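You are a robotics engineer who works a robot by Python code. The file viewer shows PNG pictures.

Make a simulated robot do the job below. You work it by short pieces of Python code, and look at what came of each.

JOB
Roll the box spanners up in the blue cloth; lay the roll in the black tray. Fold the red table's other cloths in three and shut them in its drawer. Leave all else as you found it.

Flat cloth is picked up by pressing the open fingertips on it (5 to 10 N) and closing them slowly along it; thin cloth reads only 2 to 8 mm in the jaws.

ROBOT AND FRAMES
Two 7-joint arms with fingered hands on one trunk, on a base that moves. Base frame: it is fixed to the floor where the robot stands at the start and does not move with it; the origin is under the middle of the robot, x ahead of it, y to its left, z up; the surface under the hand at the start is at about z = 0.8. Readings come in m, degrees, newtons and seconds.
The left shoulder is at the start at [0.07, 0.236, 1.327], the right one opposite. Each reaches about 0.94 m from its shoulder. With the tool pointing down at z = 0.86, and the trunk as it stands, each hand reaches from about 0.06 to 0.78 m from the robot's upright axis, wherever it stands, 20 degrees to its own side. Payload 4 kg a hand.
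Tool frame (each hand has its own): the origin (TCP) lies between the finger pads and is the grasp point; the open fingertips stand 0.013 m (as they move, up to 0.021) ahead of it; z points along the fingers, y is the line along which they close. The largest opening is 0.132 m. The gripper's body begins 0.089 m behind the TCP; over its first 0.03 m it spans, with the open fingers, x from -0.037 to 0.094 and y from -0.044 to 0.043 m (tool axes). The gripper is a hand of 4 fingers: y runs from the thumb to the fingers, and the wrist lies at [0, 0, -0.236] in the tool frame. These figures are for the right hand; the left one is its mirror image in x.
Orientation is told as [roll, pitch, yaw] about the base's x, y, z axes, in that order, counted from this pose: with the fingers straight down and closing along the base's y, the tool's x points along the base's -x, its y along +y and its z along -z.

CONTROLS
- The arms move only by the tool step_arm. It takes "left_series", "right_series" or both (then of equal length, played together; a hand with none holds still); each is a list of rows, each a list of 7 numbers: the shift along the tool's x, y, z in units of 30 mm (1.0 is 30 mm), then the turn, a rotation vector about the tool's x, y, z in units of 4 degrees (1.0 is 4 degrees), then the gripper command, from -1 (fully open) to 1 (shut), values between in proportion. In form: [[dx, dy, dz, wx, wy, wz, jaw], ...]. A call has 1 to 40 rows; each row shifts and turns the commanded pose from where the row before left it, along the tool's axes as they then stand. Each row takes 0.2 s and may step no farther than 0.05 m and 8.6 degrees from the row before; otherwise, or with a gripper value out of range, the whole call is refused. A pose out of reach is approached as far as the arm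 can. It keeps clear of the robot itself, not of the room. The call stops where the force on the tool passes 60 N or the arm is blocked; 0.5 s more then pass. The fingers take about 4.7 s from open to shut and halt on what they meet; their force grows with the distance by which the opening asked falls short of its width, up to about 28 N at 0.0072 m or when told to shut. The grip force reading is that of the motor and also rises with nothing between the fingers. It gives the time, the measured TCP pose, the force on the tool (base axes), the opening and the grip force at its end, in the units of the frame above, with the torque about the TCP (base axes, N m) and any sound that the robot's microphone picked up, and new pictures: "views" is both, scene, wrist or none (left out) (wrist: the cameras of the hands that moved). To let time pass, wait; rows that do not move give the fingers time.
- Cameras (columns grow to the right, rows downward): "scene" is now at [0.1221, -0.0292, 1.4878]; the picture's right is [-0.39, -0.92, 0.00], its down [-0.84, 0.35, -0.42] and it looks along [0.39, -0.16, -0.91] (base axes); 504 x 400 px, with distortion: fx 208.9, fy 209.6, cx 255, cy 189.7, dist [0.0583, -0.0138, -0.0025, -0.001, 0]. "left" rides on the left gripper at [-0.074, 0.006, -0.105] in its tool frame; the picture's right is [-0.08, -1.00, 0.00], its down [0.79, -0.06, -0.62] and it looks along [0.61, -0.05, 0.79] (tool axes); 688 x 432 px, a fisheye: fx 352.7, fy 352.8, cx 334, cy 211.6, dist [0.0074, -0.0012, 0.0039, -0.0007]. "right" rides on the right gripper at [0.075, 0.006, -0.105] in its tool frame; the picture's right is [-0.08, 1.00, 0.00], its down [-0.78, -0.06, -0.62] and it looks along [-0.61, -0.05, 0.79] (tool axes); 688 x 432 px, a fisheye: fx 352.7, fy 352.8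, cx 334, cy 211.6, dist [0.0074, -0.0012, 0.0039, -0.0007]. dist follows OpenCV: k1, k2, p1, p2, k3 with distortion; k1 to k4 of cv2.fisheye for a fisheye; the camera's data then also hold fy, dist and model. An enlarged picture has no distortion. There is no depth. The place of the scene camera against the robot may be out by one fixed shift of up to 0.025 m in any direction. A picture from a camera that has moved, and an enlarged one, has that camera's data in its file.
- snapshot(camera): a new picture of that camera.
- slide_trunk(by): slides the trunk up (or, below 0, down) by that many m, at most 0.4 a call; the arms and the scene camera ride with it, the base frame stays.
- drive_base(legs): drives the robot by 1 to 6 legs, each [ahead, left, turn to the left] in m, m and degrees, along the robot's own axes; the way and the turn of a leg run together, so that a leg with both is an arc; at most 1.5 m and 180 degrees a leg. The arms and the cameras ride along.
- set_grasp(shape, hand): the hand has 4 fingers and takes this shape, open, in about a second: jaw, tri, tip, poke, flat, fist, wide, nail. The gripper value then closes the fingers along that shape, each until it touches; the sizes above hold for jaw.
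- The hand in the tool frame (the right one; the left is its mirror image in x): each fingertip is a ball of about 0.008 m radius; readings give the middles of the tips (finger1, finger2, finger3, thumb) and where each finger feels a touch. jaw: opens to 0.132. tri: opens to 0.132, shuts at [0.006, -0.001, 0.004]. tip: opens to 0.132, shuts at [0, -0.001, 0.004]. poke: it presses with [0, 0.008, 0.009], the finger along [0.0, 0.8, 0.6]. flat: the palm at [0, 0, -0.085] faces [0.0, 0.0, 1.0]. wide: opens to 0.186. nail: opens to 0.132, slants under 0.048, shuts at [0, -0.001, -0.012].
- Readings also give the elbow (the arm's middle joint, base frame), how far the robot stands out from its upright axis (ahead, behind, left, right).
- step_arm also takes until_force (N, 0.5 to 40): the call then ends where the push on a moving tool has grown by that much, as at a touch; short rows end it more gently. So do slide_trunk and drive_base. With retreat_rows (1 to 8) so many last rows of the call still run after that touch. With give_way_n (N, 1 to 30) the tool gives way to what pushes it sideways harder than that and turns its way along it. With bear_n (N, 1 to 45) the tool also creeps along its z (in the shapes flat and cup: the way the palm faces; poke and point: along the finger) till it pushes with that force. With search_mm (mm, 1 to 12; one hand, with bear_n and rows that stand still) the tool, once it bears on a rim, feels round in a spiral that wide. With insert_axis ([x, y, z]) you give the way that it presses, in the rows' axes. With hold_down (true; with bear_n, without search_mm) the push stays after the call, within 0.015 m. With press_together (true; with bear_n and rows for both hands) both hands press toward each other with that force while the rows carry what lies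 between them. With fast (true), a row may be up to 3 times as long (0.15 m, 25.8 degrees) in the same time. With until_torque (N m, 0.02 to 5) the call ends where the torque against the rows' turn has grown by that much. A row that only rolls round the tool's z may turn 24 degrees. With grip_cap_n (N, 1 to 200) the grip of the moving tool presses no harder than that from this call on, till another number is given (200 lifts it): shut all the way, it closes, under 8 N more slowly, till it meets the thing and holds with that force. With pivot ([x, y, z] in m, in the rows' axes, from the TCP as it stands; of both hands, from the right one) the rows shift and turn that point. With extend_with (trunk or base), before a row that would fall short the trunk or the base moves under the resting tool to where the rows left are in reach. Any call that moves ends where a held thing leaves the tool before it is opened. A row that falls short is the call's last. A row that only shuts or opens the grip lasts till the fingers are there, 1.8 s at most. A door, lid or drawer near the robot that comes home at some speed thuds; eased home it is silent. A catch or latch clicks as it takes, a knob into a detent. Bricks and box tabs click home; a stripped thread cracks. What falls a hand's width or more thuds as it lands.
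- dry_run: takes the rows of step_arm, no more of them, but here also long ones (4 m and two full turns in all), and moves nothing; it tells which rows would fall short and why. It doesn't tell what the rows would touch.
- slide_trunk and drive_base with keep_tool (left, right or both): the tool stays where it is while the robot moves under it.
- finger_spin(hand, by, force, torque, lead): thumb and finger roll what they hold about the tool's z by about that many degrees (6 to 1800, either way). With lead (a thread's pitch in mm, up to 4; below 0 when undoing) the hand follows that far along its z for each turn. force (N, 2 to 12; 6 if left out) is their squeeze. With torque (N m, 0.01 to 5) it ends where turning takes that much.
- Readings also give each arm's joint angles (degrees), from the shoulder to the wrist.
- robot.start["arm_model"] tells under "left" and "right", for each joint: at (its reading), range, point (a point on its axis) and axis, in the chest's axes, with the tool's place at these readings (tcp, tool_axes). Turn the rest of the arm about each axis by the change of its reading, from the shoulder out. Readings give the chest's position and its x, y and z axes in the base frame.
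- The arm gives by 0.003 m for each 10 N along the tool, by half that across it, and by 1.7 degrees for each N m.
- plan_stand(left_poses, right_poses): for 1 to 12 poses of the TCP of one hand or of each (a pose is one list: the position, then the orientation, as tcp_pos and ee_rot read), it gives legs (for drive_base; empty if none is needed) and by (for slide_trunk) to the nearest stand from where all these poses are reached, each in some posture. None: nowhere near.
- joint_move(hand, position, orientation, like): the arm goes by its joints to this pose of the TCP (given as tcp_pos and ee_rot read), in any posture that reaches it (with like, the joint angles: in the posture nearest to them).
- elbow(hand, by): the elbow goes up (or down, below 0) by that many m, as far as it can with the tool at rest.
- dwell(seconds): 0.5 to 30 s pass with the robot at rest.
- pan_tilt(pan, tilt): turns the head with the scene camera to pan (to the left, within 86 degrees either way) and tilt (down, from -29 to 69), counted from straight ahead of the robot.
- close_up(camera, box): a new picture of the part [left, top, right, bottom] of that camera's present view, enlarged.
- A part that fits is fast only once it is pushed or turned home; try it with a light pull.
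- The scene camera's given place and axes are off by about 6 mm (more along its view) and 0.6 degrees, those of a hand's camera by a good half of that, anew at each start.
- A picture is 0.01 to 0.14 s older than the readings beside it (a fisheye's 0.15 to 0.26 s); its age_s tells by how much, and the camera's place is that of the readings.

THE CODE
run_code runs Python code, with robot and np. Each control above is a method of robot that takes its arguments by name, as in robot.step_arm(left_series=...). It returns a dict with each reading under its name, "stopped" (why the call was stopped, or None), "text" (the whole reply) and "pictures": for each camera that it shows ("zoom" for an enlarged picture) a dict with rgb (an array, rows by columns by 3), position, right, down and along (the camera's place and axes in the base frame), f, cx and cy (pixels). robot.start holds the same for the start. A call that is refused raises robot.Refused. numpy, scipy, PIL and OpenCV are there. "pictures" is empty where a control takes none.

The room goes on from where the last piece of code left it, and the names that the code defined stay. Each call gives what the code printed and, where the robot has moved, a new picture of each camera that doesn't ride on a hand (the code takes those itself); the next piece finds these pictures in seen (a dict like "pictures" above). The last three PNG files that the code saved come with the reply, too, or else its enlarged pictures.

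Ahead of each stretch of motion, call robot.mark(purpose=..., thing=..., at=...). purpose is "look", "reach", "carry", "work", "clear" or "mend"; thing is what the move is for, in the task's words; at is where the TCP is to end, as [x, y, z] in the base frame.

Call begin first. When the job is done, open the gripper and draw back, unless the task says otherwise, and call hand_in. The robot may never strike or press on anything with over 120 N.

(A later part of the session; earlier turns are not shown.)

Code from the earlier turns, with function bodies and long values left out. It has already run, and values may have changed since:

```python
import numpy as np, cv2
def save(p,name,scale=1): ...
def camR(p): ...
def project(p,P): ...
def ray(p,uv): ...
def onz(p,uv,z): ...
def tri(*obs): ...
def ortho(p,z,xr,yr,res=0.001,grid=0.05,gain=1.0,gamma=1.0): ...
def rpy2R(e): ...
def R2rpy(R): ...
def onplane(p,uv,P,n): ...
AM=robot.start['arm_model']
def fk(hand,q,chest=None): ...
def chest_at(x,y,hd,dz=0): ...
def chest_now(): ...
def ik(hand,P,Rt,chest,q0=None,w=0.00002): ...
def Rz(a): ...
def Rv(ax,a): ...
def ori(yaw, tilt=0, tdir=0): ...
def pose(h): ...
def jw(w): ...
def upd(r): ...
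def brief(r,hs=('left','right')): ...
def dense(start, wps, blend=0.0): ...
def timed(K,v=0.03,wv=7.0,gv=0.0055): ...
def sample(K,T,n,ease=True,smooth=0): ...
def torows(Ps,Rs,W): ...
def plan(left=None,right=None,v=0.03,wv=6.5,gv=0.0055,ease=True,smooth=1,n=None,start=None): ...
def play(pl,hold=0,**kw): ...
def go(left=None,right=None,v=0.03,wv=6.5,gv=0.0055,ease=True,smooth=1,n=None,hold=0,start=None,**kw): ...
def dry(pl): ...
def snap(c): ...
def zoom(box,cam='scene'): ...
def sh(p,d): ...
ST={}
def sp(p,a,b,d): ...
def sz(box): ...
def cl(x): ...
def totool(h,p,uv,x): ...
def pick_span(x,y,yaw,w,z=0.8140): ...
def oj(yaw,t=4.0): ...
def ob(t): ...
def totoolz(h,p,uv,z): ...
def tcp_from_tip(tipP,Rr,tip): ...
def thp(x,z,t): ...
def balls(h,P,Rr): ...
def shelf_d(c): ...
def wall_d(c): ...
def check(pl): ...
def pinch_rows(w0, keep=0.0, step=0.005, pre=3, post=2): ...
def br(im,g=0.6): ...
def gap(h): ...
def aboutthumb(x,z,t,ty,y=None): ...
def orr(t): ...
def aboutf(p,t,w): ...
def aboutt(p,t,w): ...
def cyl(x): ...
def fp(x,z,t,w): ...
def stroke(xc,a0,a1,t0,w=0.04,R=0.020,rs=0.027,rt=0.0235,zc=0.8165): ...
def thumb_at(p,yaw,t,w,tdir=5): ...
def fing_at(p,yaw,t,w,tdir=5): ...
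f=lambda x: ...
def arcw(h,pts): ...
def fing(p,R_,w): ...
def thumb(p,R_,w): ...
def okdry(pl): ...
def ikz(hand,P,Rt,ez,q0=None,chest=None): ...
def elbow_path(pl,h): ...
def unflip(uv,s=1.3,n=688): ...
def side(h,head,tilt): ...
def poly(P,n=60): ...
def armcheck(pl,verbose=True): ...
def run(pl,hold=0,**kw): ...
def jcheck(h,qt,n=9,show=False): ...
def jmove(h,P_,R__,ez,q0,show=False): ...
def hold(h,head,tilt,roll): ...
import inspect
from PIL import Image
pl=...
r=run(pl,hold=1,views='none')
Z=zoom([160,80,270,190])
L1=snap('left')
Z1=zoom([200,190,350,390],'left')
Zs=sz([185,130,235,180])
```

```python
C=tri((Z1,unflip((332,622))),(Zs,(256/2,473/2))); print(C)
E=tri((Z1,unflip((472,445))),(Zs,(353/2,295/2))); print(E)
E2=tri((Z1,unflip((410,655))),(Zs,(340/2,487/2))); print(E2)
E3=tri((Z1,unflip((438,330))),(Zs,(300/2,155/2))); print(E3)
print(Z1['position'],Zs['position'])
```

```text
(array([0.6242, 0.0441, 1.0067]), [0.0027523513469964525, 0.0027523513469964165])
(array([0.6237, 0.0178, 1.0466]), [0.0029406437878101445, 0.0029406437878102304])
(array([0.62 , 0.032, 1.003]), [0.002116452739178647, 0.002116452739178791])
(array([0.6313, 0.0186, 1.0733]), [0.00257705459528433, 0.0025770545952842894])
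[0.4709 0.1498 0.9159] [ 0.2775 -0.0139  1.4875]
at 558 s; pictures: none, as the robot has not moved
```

```python
Rg=side('left',-75,76); G=np.array([0.6225,0.031,1.013])
pre=G-Rg[:,2]*0.05
robot.mark(purpose='reach',thing='blue cloth',at=G.tolist())
pl=plan(left=[(pre,Rg,0.03)],v=0.025)
r=run(pl,hold=2,views='none'); brief(r)
L2=snap('left');Image.fromarray(br(L2['rgb'])[::-1,::-1]).resize((1376,864),Image.LANCZOS).save('l0.png')
Z2=zoom([200,130,420,350],'left'); Image.fromarray(br(Z2['rgb'])[::-1,::-1]).resize((894,894),Image.LANCZOS).save('l.png')
Zs2=sz([165,125,235,185]); Image.fromarray(br(Zs2['rgb'])).resize((1008,792),Image.LANCZOS).save('z.png')
```

```text
rows 9 clear: shelf 0.164 wall 0.411 hands 0.142
left arm clear: shelf 0.174 wall 0.429 table 0.161 q [ 41.  58. -68. 113. -20.  20. -40.]
t 560.5 stopped: None
left p [0.6102, 0.078, 1.0259] rot [0.9, 76.3, 105.7] F [0.2, -2.2, -1.6] w 0.0295 gf 0.1 elb [0.3042, 0.5398, 1.1771] q [40.0, 58.6, -66.5, 113.3, -20.1, 20.3, -39.8]
right p [0.6999, -0.0232, 1.1504] rot [-86.7, -29.8, 126.5] F [0.0, 0.3, -1.7] w 0.0 gf 16.1 elb [0.257, -0.3669, 1.0112] q [-3.0, 26.1, -11.9, 134.6, -20.5, -28.6, -114.8]
  | left_mean force: [0.18, -2.13, -1.64]
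  | right_mean force: [0.18, 0.2, -1.61]
  | left joints allow a turn about the tool's z of: [140.0, -220.0]
  | stops so far: 1
at 561 s; pictures: scene, l0.png, l.png, z.png
```

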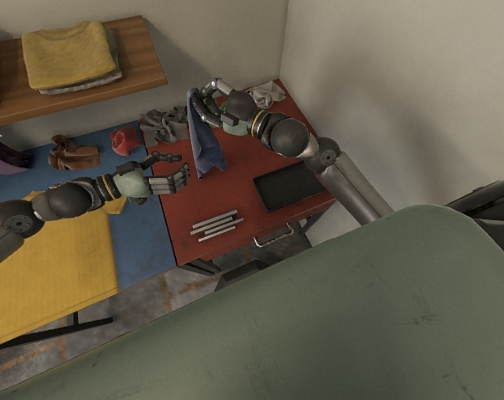

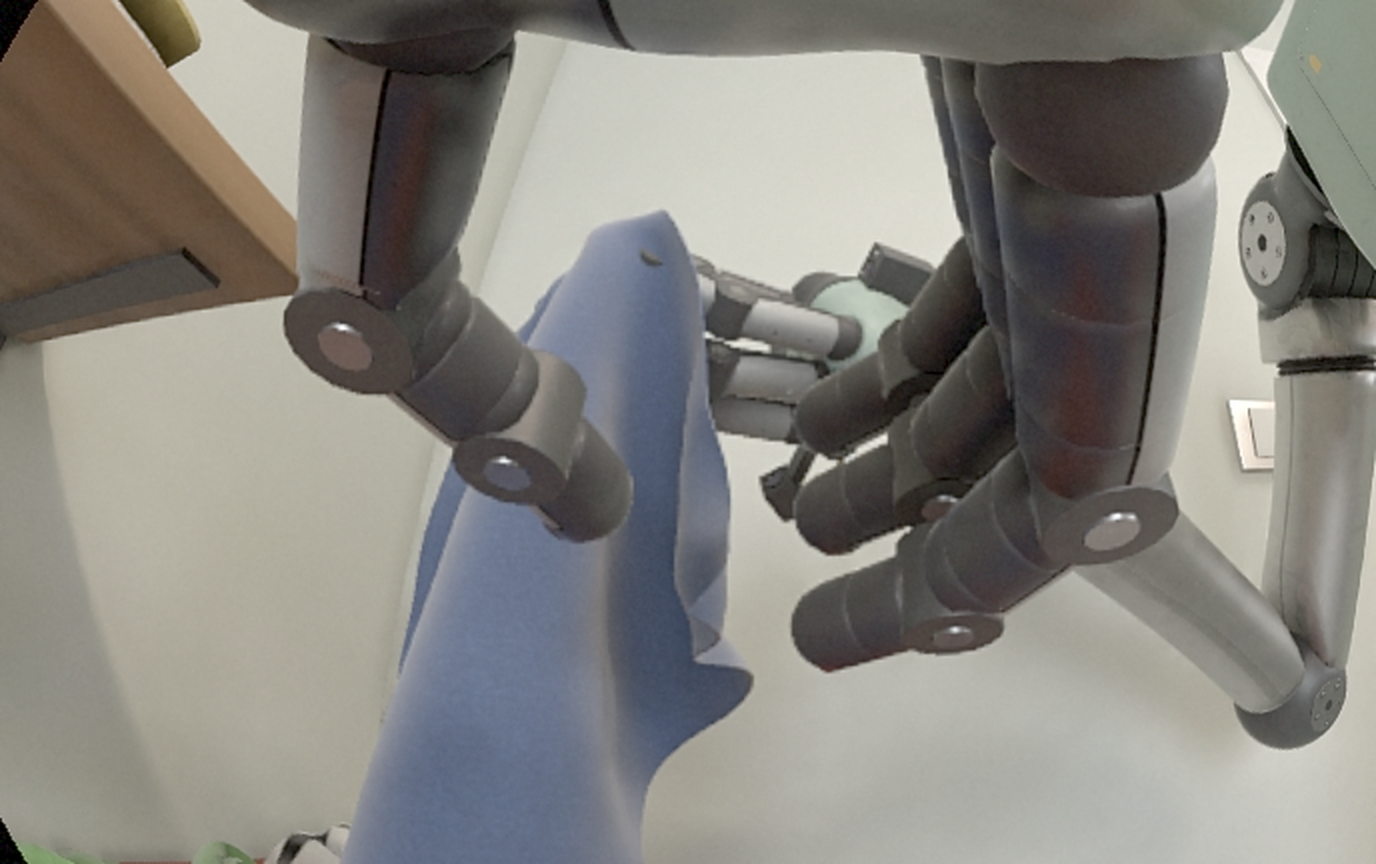

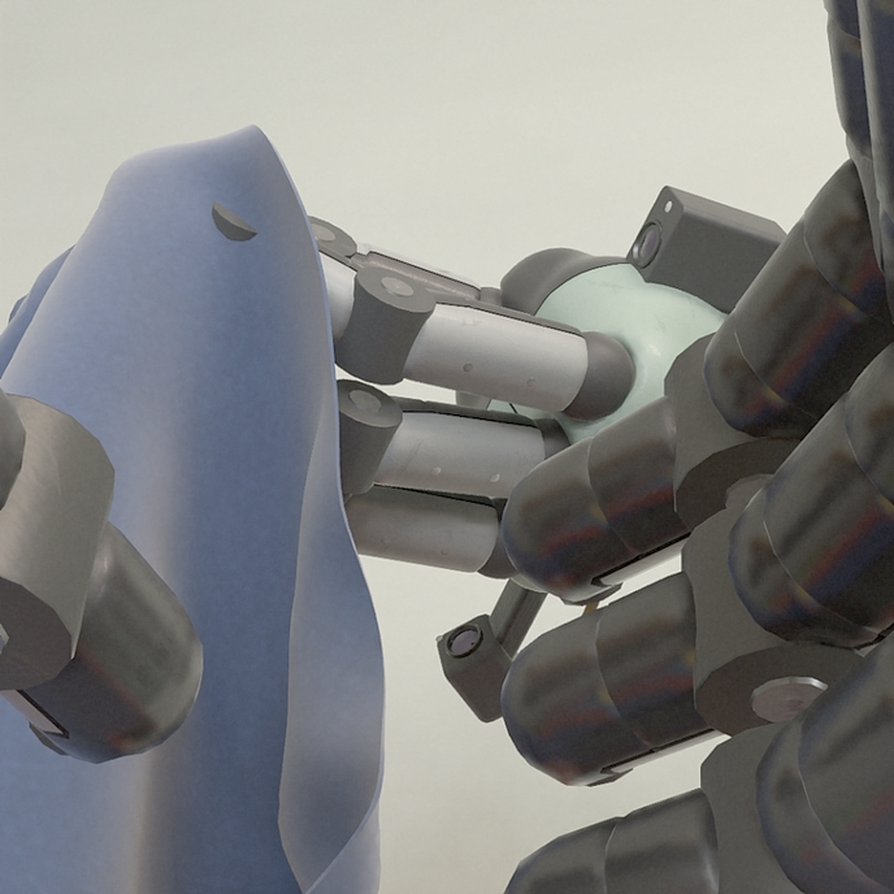

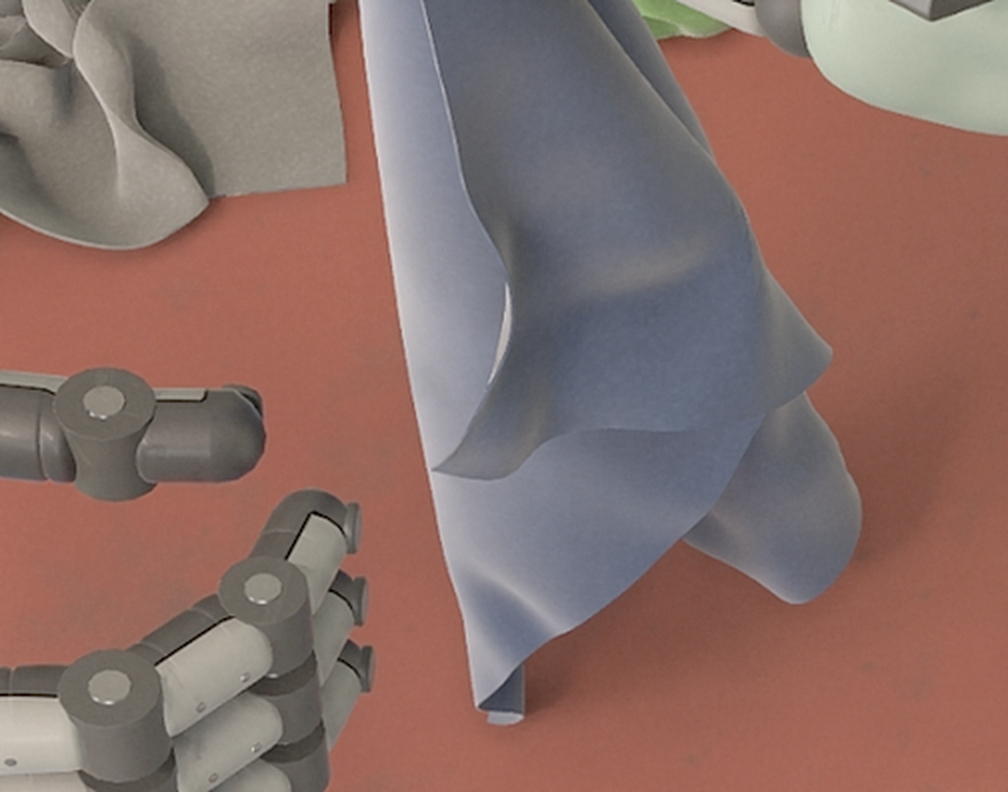

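```python
Z3=zoom([270,70,400,200],'left'); im=br(Z3['rgb'])[::-1,::-1].copy()
import cv2
im=np.array(Image.fromarray(im).resize((894,894),Image.LANCZOS))
for P_ in (C[0],E[0],E2[0],G):
    u,v=np.array(project(Z3,P_)).ravel()[:2]; cv2.circle(im,(int((687-u)*1.3),int((687-v)*1.3)),4,(255,0,0),1)
Image.fromarray(im).save('l.png')
```

```text
at 561 s; pictures: l.png
```

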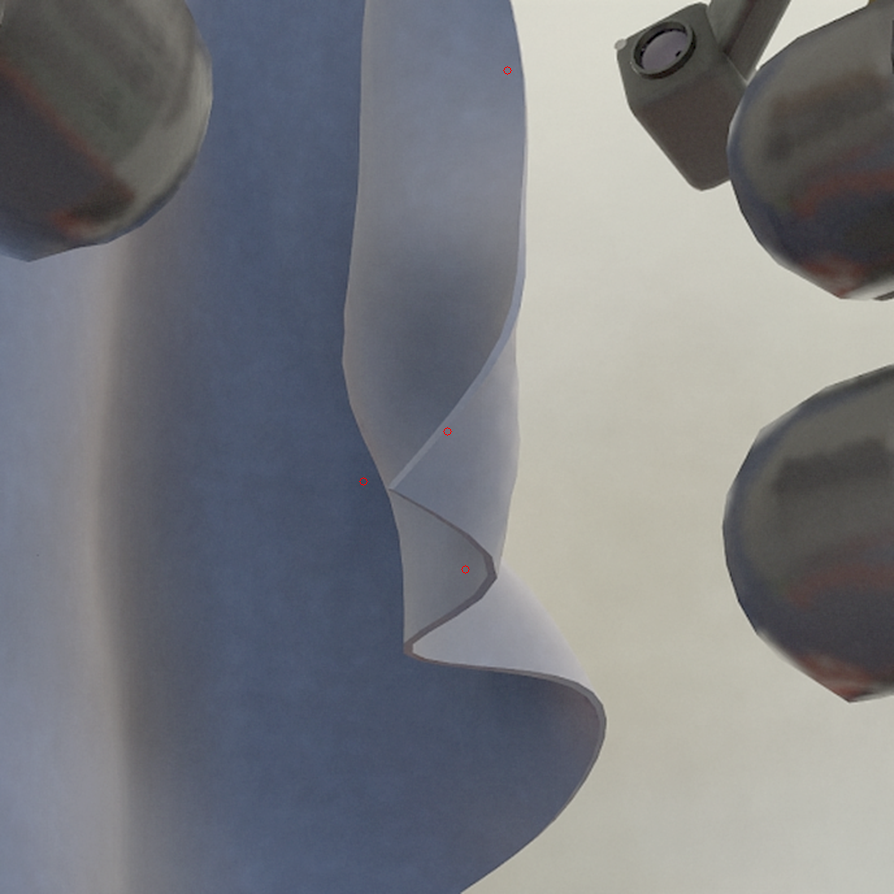

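```python
C2=tri((Z1,unflip((332,622))),(Z3,unflip((390,488)))); print(C2)
G=C2[0]+np.array([-0.001,-0.016,0.006])-Rg[:,2]*0.003; print(G)
pl=plan(left=[(G,Rg,0.03)],v=0.015)
r=run(pl,hold=2,views='none'); brief(r)
Z2=zoom([230,90,430,270],'left'); Image.fromarray(br(Z2['rgb'])[::-1,::-1]).resize((894,894),Image.LANCZOS).save('l.png')
Zs2=sz([165,125,235,185]); Image.fromarray(br(Zs2['rgb'])).resize((1008,792),Image.LANCZOS).save('z.png')
```

```text
(array([0.6234, 0.0414, 1.0064]), [0.0005140179549510344, 0.0005140179549508798])
[0.6216 0.0282 1.0131]
rows 6 clear: shelf 0.160 wall 0.404 hands 0.109
left arm clear: shelf 0.168 wall 0.422 table 0.217 q [ 41.  50. -68. 110. -21.  15. -41.]
t 562.3 stopped: None
left p [0.6222, 0.0281, 1.0125] rot [0.1, 75.9, 105.0] F [0.2, -1.9, -1.6] w 0.0295 gf 0.0 elb [0.3329, 0.511, 1.151] q [40.8, 50.6, -68.0, 110.6, -20.9, 14.5, -41.1]
right p [0.7001, -0.0234, 1.1503] rot [-86.7, -29.8, 126.5] F [0.2, 0.1, -1.4] w 0.0 gf 16.2 elb [0.257, -0.3669, 1.0112] q [-3.0, 26.1, -11.9, 134.6, -20.5, -28.6, -114.8]
  | left_mean force: [0.25, -2.09, -1.63]
  | right_mean force: [0.17, 0.19, -1.54]
  | left joints allow a turn about the tool's z of: [140.0, -230.0]
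  | stops so far: 1
at 562 s; pictures: scene, l.png, z.png
```

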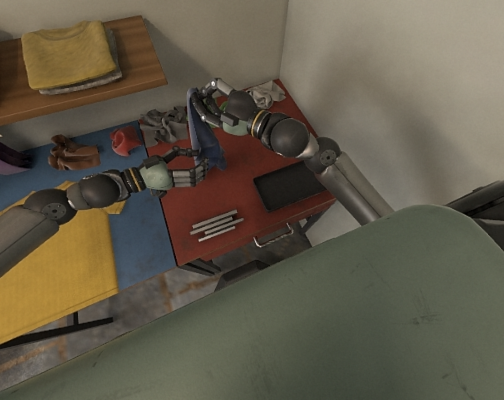

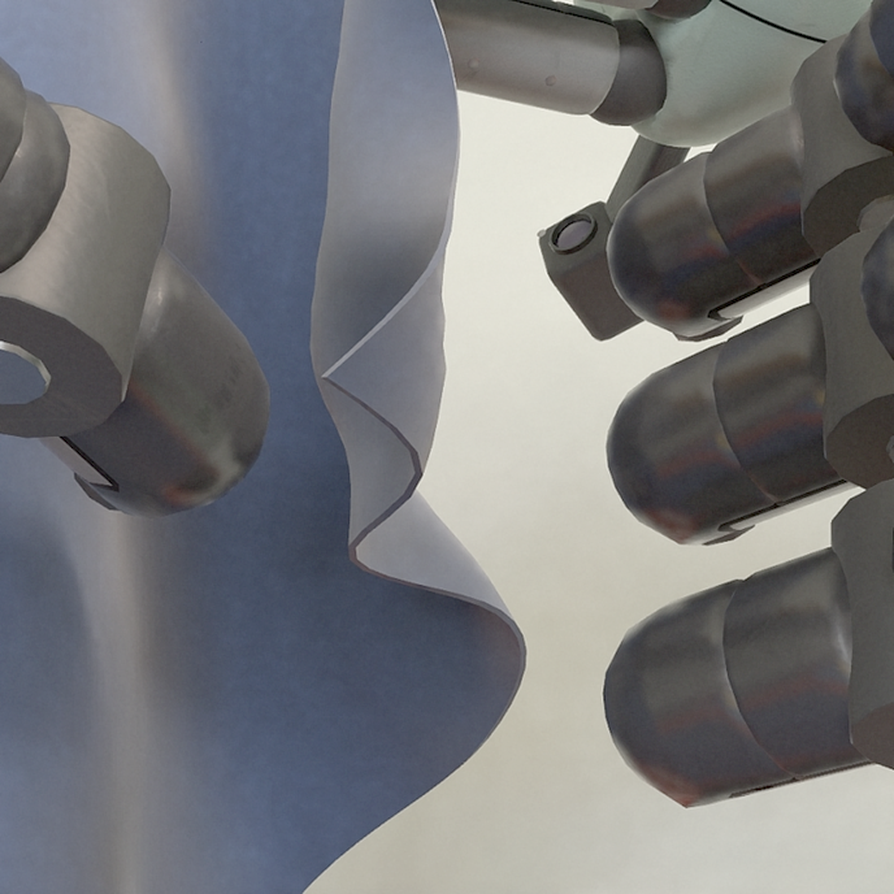

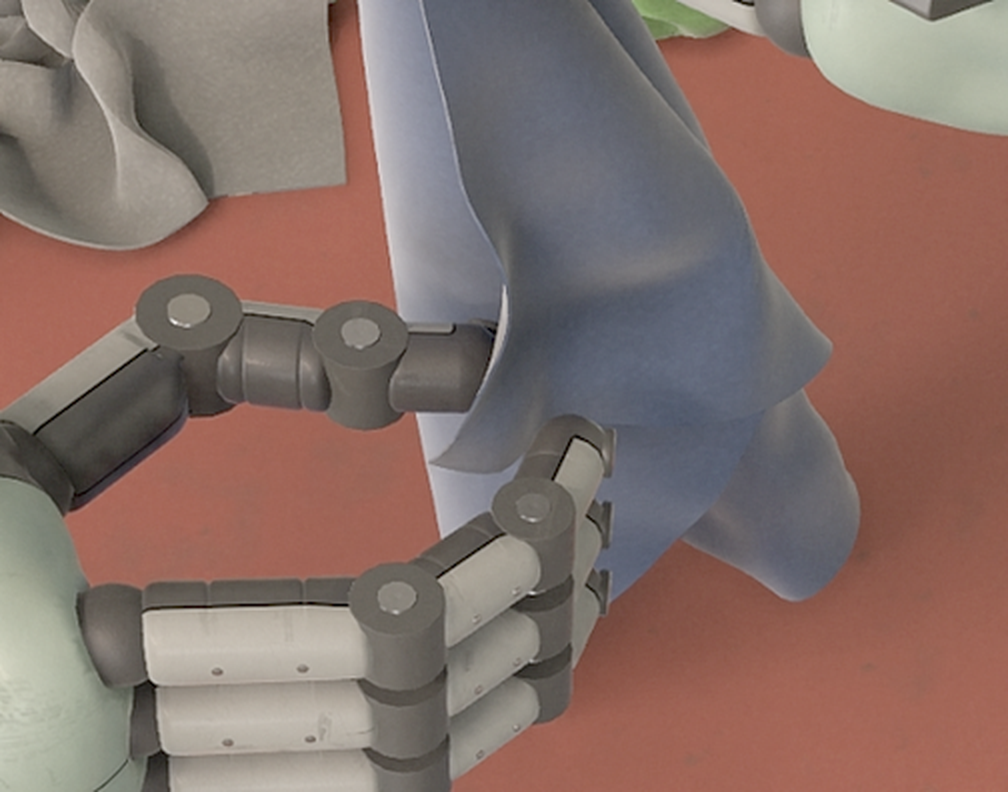

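```python
robot.mark(purpose='reach',thing='blue cloth',at=G.tolist())
G2=G+np.array([0,-0.002,0.002])
pl=plan(left=[(G2,Rg,0.0)],v=0.015)
r=run(pl,hold=3,views='none',grip_cap_n=16); brief(r); print(gap('left'),ST['left_fingertips'])
Z2=zoom([230,90,430,270],'left'); Image.fromarray(br(Z2['rgb'])[::-1,::-1]).resize((894,894),Image.LANCZOS).save('l.png')
Zs2=sz([165,125,235,185]); Image.fromarray(br(Zs2['rgb'])).resize((1008,792),Image.LANCZOS).save('z.png')
```

```text
rows 8 clear: shelf 0.160 wall 0.404 hands 0.106
left arm clear: shelf 0.167 wall 0.421 table 0.217 q [ 41.  50. -68. 110. -21.  14. -41.]
t 566.9 stopped: None
left p [0.6212, 0.026, 1.0146] rot [0.1, 75.9, 105.0] F [0.5, -1.9, -1.5] w 0.0 gf 16.5 elb [0.3329, 0.5109, 1.1499] q [40.9, 50.5, -67.9, 111.0, -20.9, 14.1, -40.8]
right p [0.7001, -0.0234, 1.1502] rot [-86.7, -29.8, 126.5] F [0.4, 0.3, -1.5] w 0.0 gf 16.1 elb [0.257, -0.3669, 1.0112] q [-3.0, 26.1, -11.9, 134.6, -20.5, -28.6, -114.8]
  | left_mean force: [0.4, -1.98, -1.6]
  | right_mean force: [0.29, 0.22, -1.61]
  | left joints allow a turn about the tool's z of: [140.0, -230.0]
  | stops so far: 1
0.0129 [[-0.0228, -0.007, 0.0007], [-0.0001, 0.0111, 0.0081], [0.0226, -0.0058, 0.0014], [-0.0001, -0.0001, 0.0018]]
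at 568 s; pictures: scene, l.png, z.png
```

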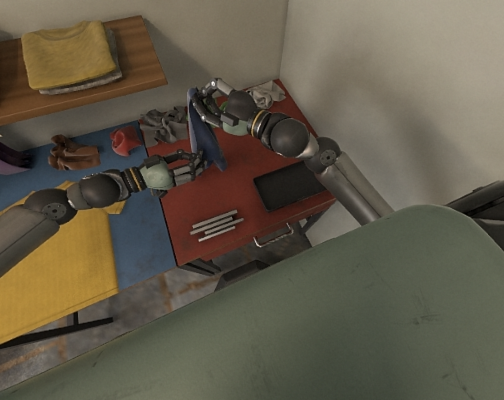

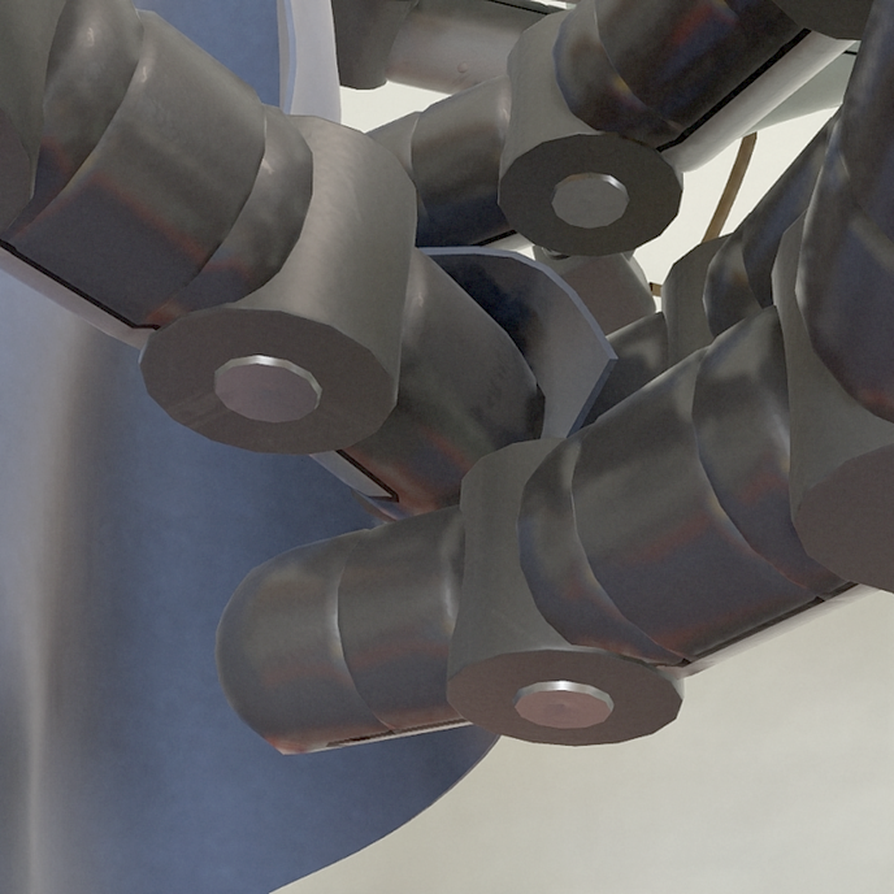

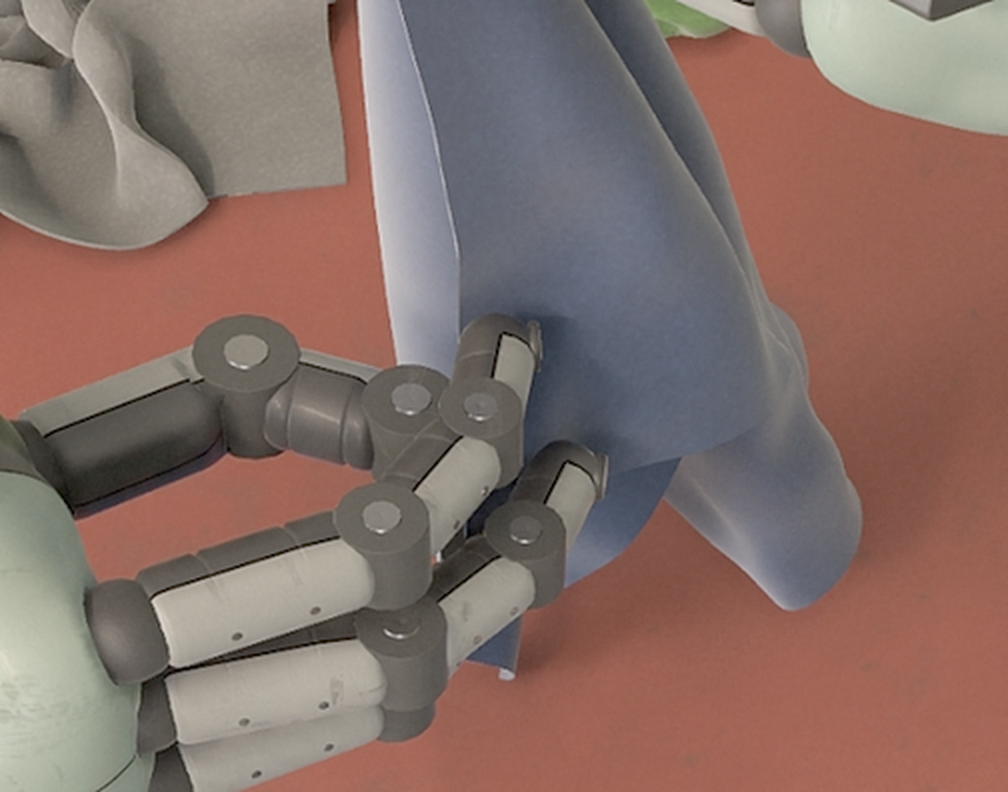

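```python
for x in (0.53,0.56,0.59):
  for hd in (60,75,85):
    for tl in (60,75,88):
        o=[]
        for h,y,s in (('left',0.145,-1),('right',-0.05,1)):
            q,e,ea,el=ik(h,np.array([x,y,1.14]),side(h,s*hd+5,tl),chest_now(),np.array(ST[h+'_joint angles'],float))
            o.append((round(float(e),4),np.round(q).astype(int).tolist(),f(el)))
        if max(o[0][0],o[1][0])<0.003: print(x,hd,tl,o)
print(AM['right']['range'])
```

```text
0.53 60 88 [(0.0, [30, 87, -75, 142, 19, 11, -37], [0.1887, 0.5944, 1.2879]), (0.0029, [-14, 5, 31, 143, -83, 7, -46], [0.1781, -0.2725, 0.9859])]
0.53 75 60 [(0.0, [53, 82, -56, 141, -34, 13, -14], [0.2249, 0.5932, 1.2965]), (0.0015, [14, 43, 7, 143, -83, 7, -15], [0.344, -0.4503, 1.0898])]
0.53 75 75 [(0.0, [43, 87, -64, 138, -11, 20, -25], [0.1998, 0.5953, 1.3]), (0.0, [-9, 56, 7, 141, -49, 15, -30], [0.257, -0.5098, 1.1327])]
0.53 75 88 [(0.0, [35, 84, -69, 133, 5, 28, -31], [0.2027, 0.5932, 1.2807]), (0.0, [-16, 47, 8, 136, -46, 23, -41], [0.2164, -0.4793, 1.0926])]
0.53 85 60 [(0.0, [55, 78, -56, 134, -40, 23, -21], [0.2495, 0.5884, 1.2841]), (0.0, [22, 59, -10, 137, -66, 17, -22], [0.3521, -0.5065, 1.1675])]
0.53 85 75 [(0.0, [45, 81, -61, 131, -20, 31, -28], [0.2235, 0.5918, 1.2818]), (0.0, [3, 56, -1, 133, -56, 24, -34], [0.2963, -0.5033, 1.1326])]
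0.53 85 88 [(0.0, [37, 80, -64, 127, -5, 39, -31], [0.2218, 0.5892, 1.2639]), (0.0, [-5, 48, 2, 129, -54, 32, -43], [0.2628, -0.4797, 1.0949])]
0.56 60 88 [(0.0, [31, 83, -70, 138, 15, 10, -34], [0.203, 0.5917, 1.2706]), (0.0, [-22, 42, 8, 141, -37, 8, -42], [0.1838, -0.4629, 1.0796])]
0.56 75 60 [(0.0, [54, 77, -56, 136, -37, 13, -15], [0.2504, 0.5879, 1.2816]), (0.0, [20, 59, -9, 138, -63, 9, -17], [0.3471, -0.5066, 1.164])]
0.56 75 75 [(0.0, [44, 82, -61, 133, -14, 20, -24], [0.2213, 0.5919, 1.2808]), (0.0, [-1, 54, 2, 135, -52, 15, -30], [0.2836, -0.4994, 1.1233])]
0.56 75 88 [(0.0, [35, 80, -65, 129, 2, 28, -29], [0.2195, 0.589, 1.2618]), (0.0, [-9, 46, 5, 131, -49, 23, -41], [0.245, -0.471, 1.0838])]
0.56 85 60 [(0.0, [58, 73, -57, 129, -44, 24, -22], [0.2749, 0.5812, 1.273]), (0.0, [27, 55, -12, 131, -71, 17, -25], [0.3744, -0.4887, 1.1557])]
0.56 85 75 [(0.0, [47, 77, -59, 126, -24, 32, -28], [0.2463, 0.586, 1.2648]), (0.0, [10, 52, -4, 128, -61, 24, -36], [0.322, -0.4882, 1.122])]
0.56 85 88 [(0.0, [38, 75, -61, 122, -9, 40, -30], [0.2405, 0.5829, 1.2456]), (0.0, [2, 46, -1, 123, -57, 32, -44], [0.2901, -0.4677, 1.0875])]
0.59 60 60 [(0.0, [54, 76, -56, 140, -35, -5, -5], [0.2562, 0.5859, 1.2757]), (0.0, [19, 58, -10, 143, -60, -7, -6], [0.3447, -0.5053, 1.1601])]
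0.59 60 75 [(0.0, [41, 81, -62, 138, -7, 1, -21], [0.221, 0.5911, 1.2753]), (0.0, [-6, 52, 3, 141, -45, -2, -26], [0.2638, -0.4928, 1.1105])]
0.59 60 88 [(0.0, [32, 79, -66, 134, 11, 10, -31], [0.218, 0.5873, 1.2529]), (0.0, [-15, 41, 6, 136, -40, 8, -41], [0.2134, -0.4553, 1.0688])]
0.59 75 60 [(0.0, [56, 73, -56, 130, -40, 14, -16], [0.2751, 0.5806, 1.27]), (0.0, [25, 54, -11, 132, -68, 9, -19], [0.3689, -0.4886, 1.1511])]
0.59 75 75 [(0.0, [45, 77, -59, 128, -18, 21, -24], [0.2432, 0.5862, 1.2632]), (0.0, [6, 51, -1, 130, -56, 15, -32], [0.3094, -0.4853, 1.1132])]
0.59 75 88 [(0.0, [36, 75, -61, 124, -2, 29, -28], [0.2371, 0.5828, 1.2432]), (0.0, [-2, 44, 2, 126, -52, 23, -41], [0.2728, -0.4601, 1.0763])]
0.59 85 60 [(0.0, [60, 69, -58, 123, -46, 24, -24], [0.2995, 0.5725, 1.2655]), (0.0, [31, 51, -14, 124, -76, 17, -29], [0.3959, -0.4711, 1.1488])]
0.59 85 75 [(0.0, [49, 72, -59, 120, -28, 33, -29], [0.2697, 0.5782, 1.2508]), (0.0, [16, 49, -7, 121, -65, 24, -38], [0.3473, -0.472, 1.1147])]
0.59 85 88 [(0.0, [40, 71, -59, 117, -13, 41, -30], [0.2605, 0.5746, 1.2291]), (0.0, [8, 44, -3, 117, -61, 32, -46], [0.3173, -0.4544, 1.0826])]
[[-66.0, 170.0], [-23.0, 147.0], [-147.0, 147.0], [2.0, 144.0], [-84.0, 84.0], [-115.0, 115.0], [-172.0, 172.0]]
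at 568 s; pictures: none, as the robot has not moved
```

```python
print(ST['trunk travel left (down, up)'],ST['robot x, y, heading'],ST['stands out'],ST['chest position'])
print(chest_now()); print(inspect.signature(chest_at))
for p in [(0.3,-0.4,1.1),(0.2,-0.4,1.1),(0.1,-0.4,1.1),(0.5,-0.4,1.1)]: print(p,wall_d(np.array(p)))
```

```text
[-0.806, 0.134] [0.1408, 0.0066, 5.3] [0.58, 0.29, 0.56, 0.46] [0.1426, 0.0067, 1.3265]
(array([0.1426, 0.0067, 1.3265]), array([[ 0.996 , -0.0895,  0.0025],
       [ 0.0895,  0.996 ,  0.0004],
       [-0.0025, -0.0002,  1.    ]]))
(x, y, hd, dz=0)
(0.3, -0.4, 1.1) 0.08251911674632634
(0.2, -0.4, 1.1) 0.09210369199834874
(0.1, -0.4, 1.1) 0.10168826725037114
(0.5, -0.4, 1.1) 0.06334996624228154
at 568 s; pictures: none, as the robot has not moved
```

```python
robot.mark(purpose='carry',thing='blue cloth',at=[0.69,0.13,1.16])
pl=plan(left=[(np.array([0.655,0.085,1.08]),side('left',-62,80),0.0),(np.array([0.69,0.13,1.16]),hold('left',-45,82,10),0.0)],
        right=[(np.array([0.70,-0.03,1.155]),hold('right',44,85,35),0.0),(np.array([0.70,-0.04,1.16]),hold('right',52,83,10),0.0)],v=0.02)
print(elbow_path(pl,'right'))
r=run(pl,hold=1,views='none',until_force=6); brief(r); print(gap('left'),gap('right'))
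Z=zoom([110,65,240,195]); Image.fromarray(br(Z['rgb'])).resize((1008,792),Image.LANCZOS).save('z.png')
```

```text
[[ 0.2593 -0.3665  1.0111]
 [ 0.2702 -0.3779  1.0178]
 [ 0.2818 -0.39    1.0261]
 [ 0.2978 -0.4049  1.0382]
 [ 0.3068 -0.4121  1.0452]]
rows 12 clear: shelf 0.099 wall 0.192 hands 0.106
left arm clear: shelf 0.168 wall 0.423 table 0.219 q [ 39.  65. -56. 128.  -6. -10. -33.]
right arm clear: shelf 0.269 wall 0.010 table 0.151 q [  6.  35.  -3. 129. -44. -14. -45.]
t 576.9 stopped: None
left p [0.6895, 0.1306, 1.1601] rot [-50.7, 77.5, 83.6] F [-1.4, -2.6, -1.7] w 0.0 gf 16.0 elb [0.2791, 0.562, 1.207] q [38.8, 65.4, -56.0, 128.8, -5.4, -9.7, -32.7]
right p [0.6995, -0.0399, 1.1595] rot [-53.8, -77.8, 106.5] F [0.1, 0.1, -1.3] w 0.0 gf 15.8 elb [0.305, -0.4129, 1.0452] q [5.3, 34.8, -2.6, 130.1, -43.8, -14.3, -45.1]
  | left joints allow a turn about the tool's z of: [140.0, -210.0]
  | right joints allow a turn about the tool's z of: [220.0, -130.0]
  | stops so far: 1
0.0132 0.012
at 577 s; pictures: scene, z.png
```

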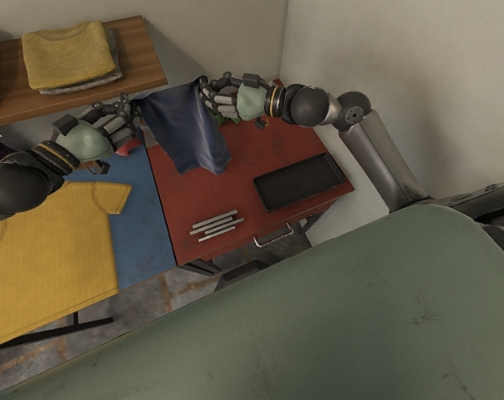

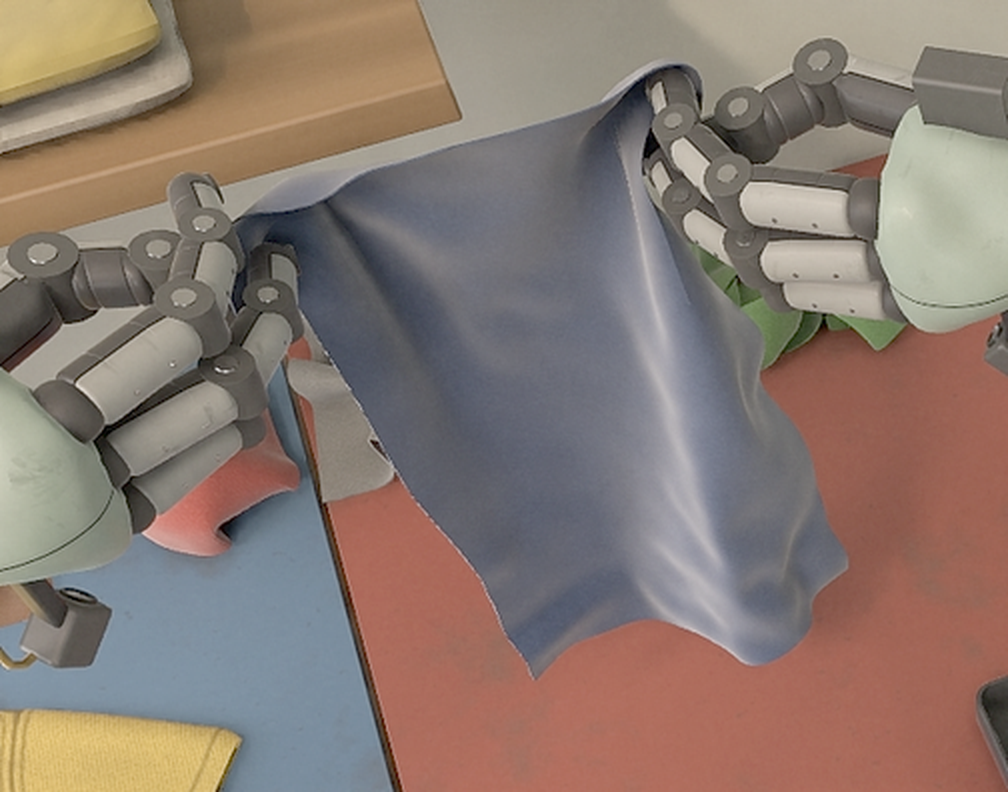

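```python
robot.mark(purpose='carry',thing='blue cloth',at=[0.56,0.06,1.16])
r=upd(robot.drive_base(legs=[[-0.13,0.03,0]])); brief(r); print(ST['robot x, y, heading'])
Z=zoom([110,55,260,205]); Image.fromarray(br(Z['rgb'])).resize((1008,792),Image.LANCZOS).save('z.png')
```

```text
t 579.0 stopped: None
left p [0.555, 0.1496, 1.1603] rot [-52.5, 77.2, 81.9] F [-1.1, -2.9, -1.4] w 0.0 gf 16.4 elb [0.144, 0.5801, 1.2069] q [38.7, 65.4, -56.0, 128.8, -5.2, -9.8, -33.3]
right p [0.5658, -0.0212, 1.1597] rot [-53.8, -77.8, 106.5] F [-0.1, 0.1, -1.0] w 0.0 gf 15.6 elb [0.172, -0.395, 1.045] q [5.3, 34.8, -2.6, 130.0, -43.8, -14.3, -45.1]
  | stops so far: 1
[0.0051, 0.0315, 5.2]
at 579 s; pictures: scene, z.png
```

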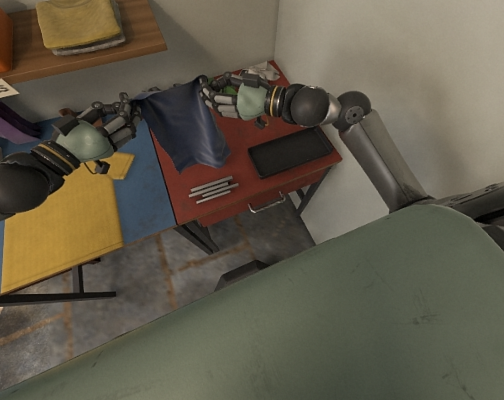

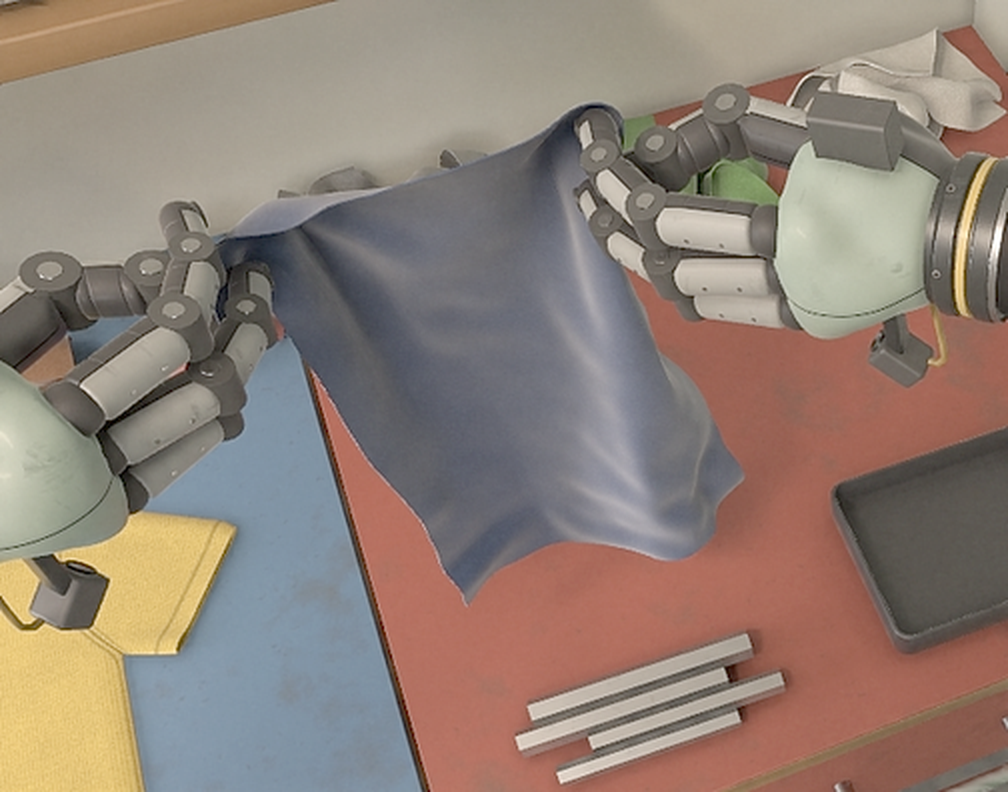

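```python
Zs=sz([110,55,260,205])
for nm,uv in (('Bl',(467,604)),('mid',(570,542)),('pleat',(680,560)),('Br',(744,478))):
    print(nm,[f(onz(Zs,(uv[0]/2,uv[1]/2),z)) for z in (0.82,0.84,0.86)])
for nm,uv,z in (('s19L',(530,708),0.819),('s19R',(748,638),0.819),('s12L',(559,776),0.8125),('s12R',(738,714),0.8125),('trayNL',(900,642),0.825),('trayFL',(835,487),0.825)):
    print(nm,f(onz(Zs,(uv[0]/2,uv[1]/2),z)))
Lw=snap('left'); Rw=snap('right')
Image.fromarray(br(Lw['rgb'])[::-1,::-1]).resize((1032,648),Image.LANCZOS).save('l.png')
Image.fromarray(br(Rw['rgb'])[::-1,::-1]).resize((1032,648),Image.LANCZOS).save('r.png')
```

```text
Bl [[0.6005, 0.1495, 0.82], [0.5869, 0.1451, 0.84], [0.5732, 0.1408, 0.86]]
mid [[0.6289, 0.0729, 0.82], [0.6144, 0.0709, 0.84], [0.5999, 0.0688, 0.86]]
pleat [[0.5913, 0.003, 0.82], [0.5779, 0.0031, 0.84], [0.5645, 0.0031, 0.86]]
Br [[0.6451, -0.0571, 0.82], [0.6301, -0.0553, 0.84], [0.6152, -0.0534, 0.86]]
s19L [0.5106, 0.1228, 0.819]
s19R [0.518, -0.0262, 0.819]
s12L [0.4608, 0.1148, 0.8125]
s12R [0.4687, -0.0056, 0.8125]
trayNL [0.4813, -0.1215, 0.825]
trayFL [0.6143, -0.1164, 0.825]
at 581 s; pictures: l.png, r.png
```

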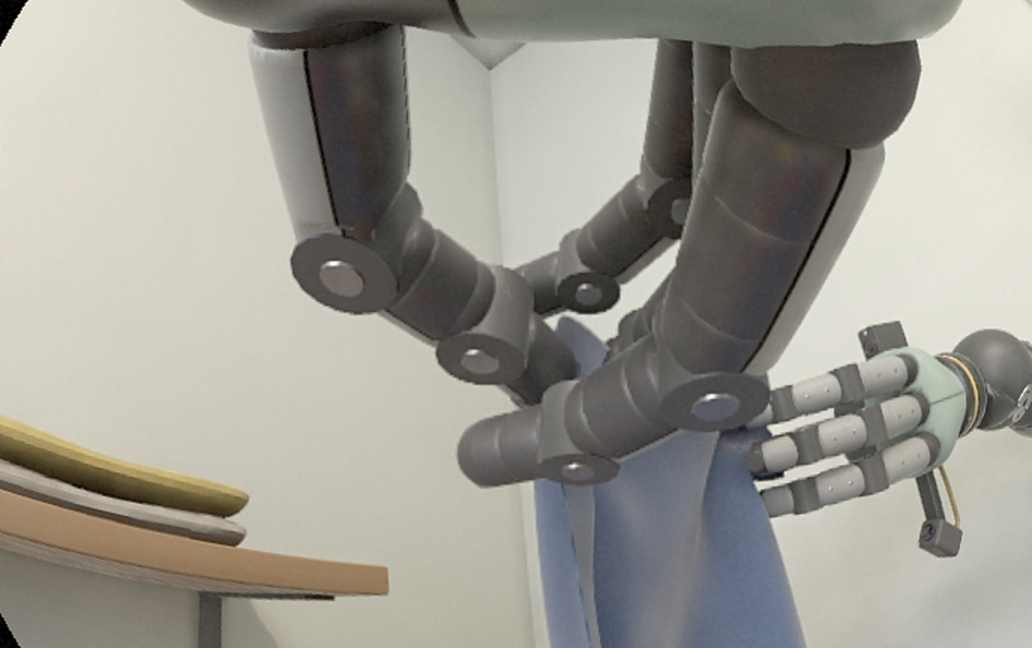

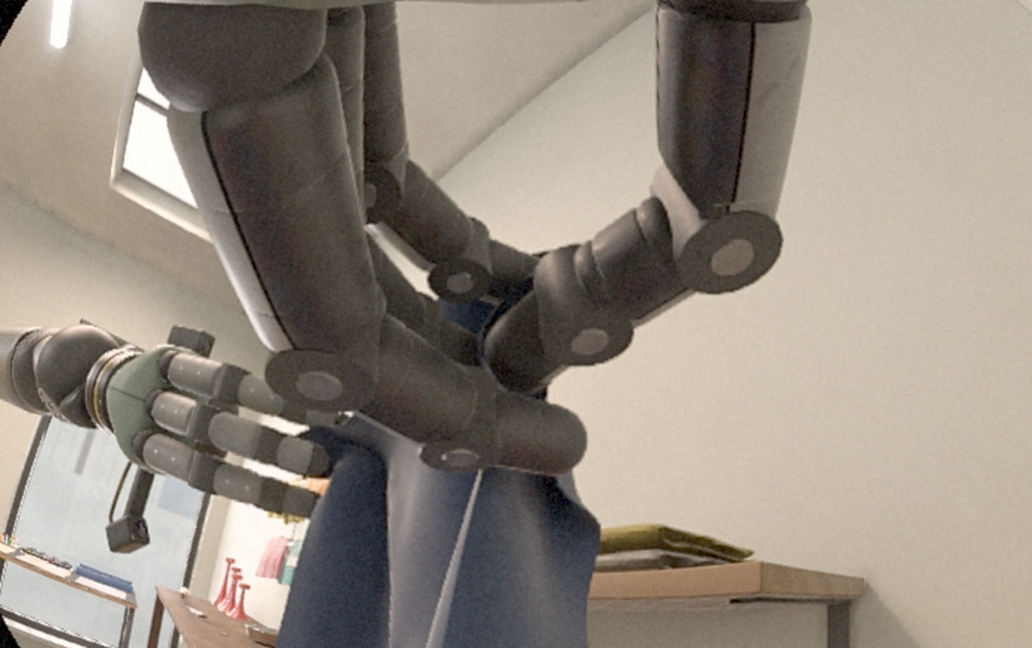

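```python
def lr(x,z,hl,hr,tl,sep=0.19,w=0.0,yc0=0.047,roll=0):
    yc=yc0+(x-0.5)*0.0915
    return ((np.array([x-sep/2*0.09,yc+sep/2,z]),hold('left',hl,tl,roll),w),(np.array([x+sep/2*0.09,yc-sep/2,z]),hold('right',hr,tl,roll),w))
W=[lr(0.50,1.158,-62,70,87),lr(0.555,1.122,-58,62,82),lr(0.66,1.03,-48,52,72),lr(0.77,0.925,-38,42,62),lr(0.85,0.865,-32,36,58)]
pl=plan(left=[w[0] for w in W],right=[w[1] for w in W],v=0.025)
print(check(pl),armcheck(pl),okdry(pl)); print(elbow_path(pl,'right'))
```

```text
rows 24 clear: shelf 0.112 wall 0.163 hands 0.158
left arm clear: shelf 0.103 wall 0.286 table 0.121 q [ 61.   6. -77.  18. -16.  16. -33.]
right arm clear: shelf 0.183 wall 0.012 table 0.121 q [ 50.   9. -30.  28. -27.  -6. -70.]
(np.float64(0.11158063820784163), np.float64(0.16254108058925393), np.float64(0.15813306693425497)) 0.01152052476927136 True
[[ 0.1732 -0.393   1.0454]
 [ 0.1555 -0.4202  1.0612]
 [ 0.1665 -0.4162  1.0607]
 [ 0.1947 -0.3959  1.0542]
 [ 0.2245 -0.3715  1.0505]
 [ 0.2552 -0.3431  1.0506]
 [ 0.2893 -0.3098  1.0576]
 [ 0.3322 -0.2669  1.079 ]
 [ 0.3805 -0.2139  1.1261]]
at 584 s; pictures: scene
```

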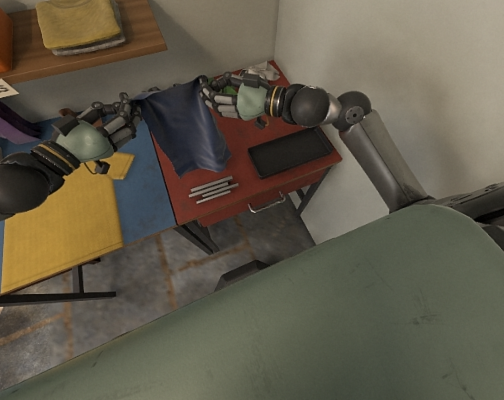

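```python
robot.mark(purpose='carry',thing='blue cloth',at=[0.5,0.047,1.158])
w0=lr(0.50,1.158,-62,68,87,sep=0.19,yc0=0.052)
pl=plan(left=[w0[0]],right=[w0[1]],v=0.015)
r=run(pl,hold=2,views='none',until_force=3.5); brief(r); print(gap('left'),gap('right'))
Zs=sz([110,55,260,205]); Image.fromarray(br(Zs['rgb'])).resize((1008,792),Image.LANCZOS).save('z.png')
```

```text
rows 7 clear: shelf 0.229 wall 0.169 hands 0.165
left arm clear: shelf 0.314 wall 0.566 table 0.318 q [ 35.  71. -56. 126.  -4.  15. -26.]
right arm clear: shelf 0.371 wall 0.013 table 0.185 q [ -1.  40.   5. 127. -50.  11. -37.]
t 587.5 stopped: None
left p [0.4919, 0.1467, 1.1581] rot [-3.8, 87.1, 114.2] F [-0.1, -3.9, -1.4] w 0.0 gf 15.9 elb [0.115, 0.593, 1.2261] q [34.3, 71.5, -55.6, 127.0, -3.8, 15.4, -26.2]
right p [0.5084, -0.0435, 1.1584] rot [-1.8, -87.0, 69.9] F [0.5, 1.3, -1.8] w 0.0 gf 16.0 elb [0.143, -0.428, 1.0638] q [-1.2, 40.5, 5.5, 127.6, -49.3, 11.3, -37.1]
  | left_mean force: [-0.17, -3.79, -1.51]
  | right_mean force: [0.34, 1.07, -1.62]
  | left joints allow a turn about the tool's z of: [140.0, -200.0]
  | right joints allow a turn about the tool's z of: [210.0, -140.0]
  | stops so far: 1
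0.0132 0.012
at 588 s; pictures: scene, z.png
```

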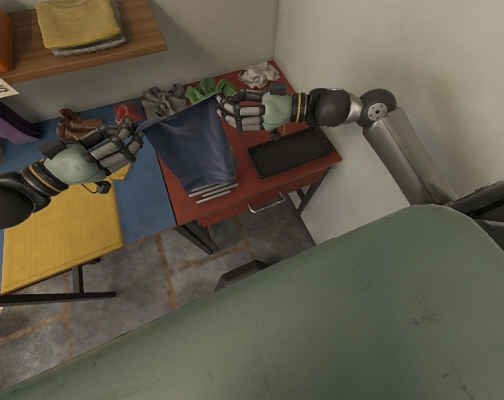

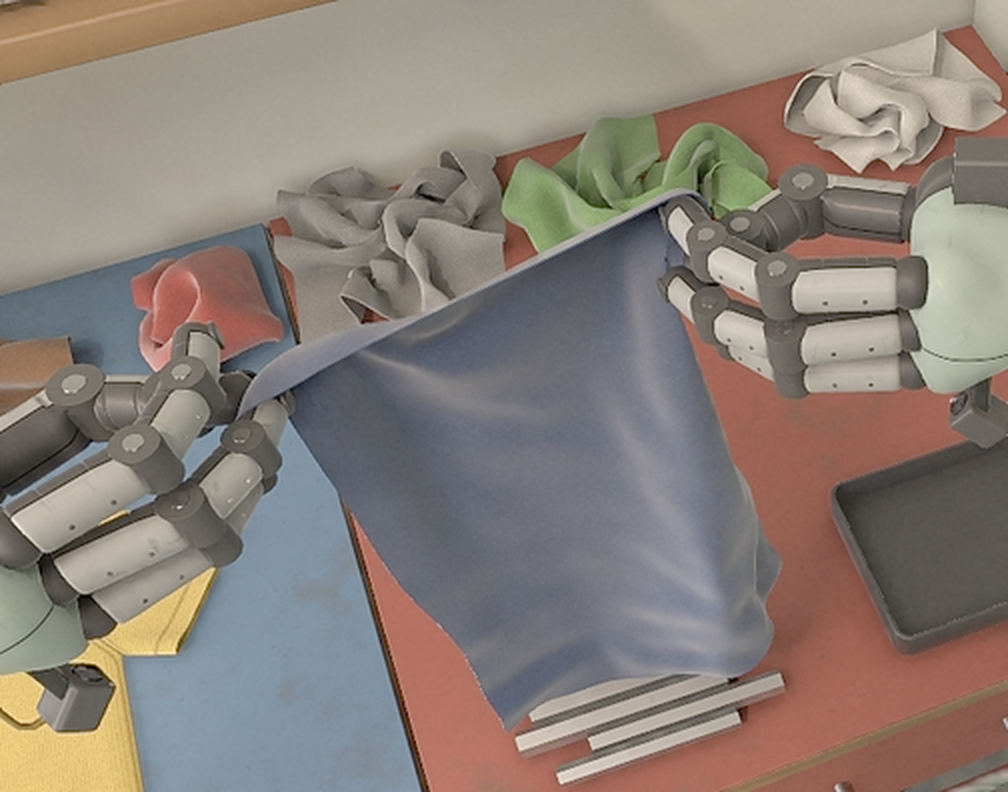

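```python
Lw=snap('left'); Rw=snap('right')
Image.fromarray(br(Lw['rgb'])[::-1,::-1]).resize((1032,648),Image.LANCZOS).save('l.png')
Image.fromarray(br(Rw['rgb'])[::-1,::-1]).resize((1032,648),Image.LANCZOS).save('r.png')
Zs=sz([195,80,255,140]); Image.fromarray(br(Zs['rgb'])).resize((1008,792),Image.LANCZOS).save('z.png')
```

```text
at 591 s; pictures: l.png, r.png, z.png
```

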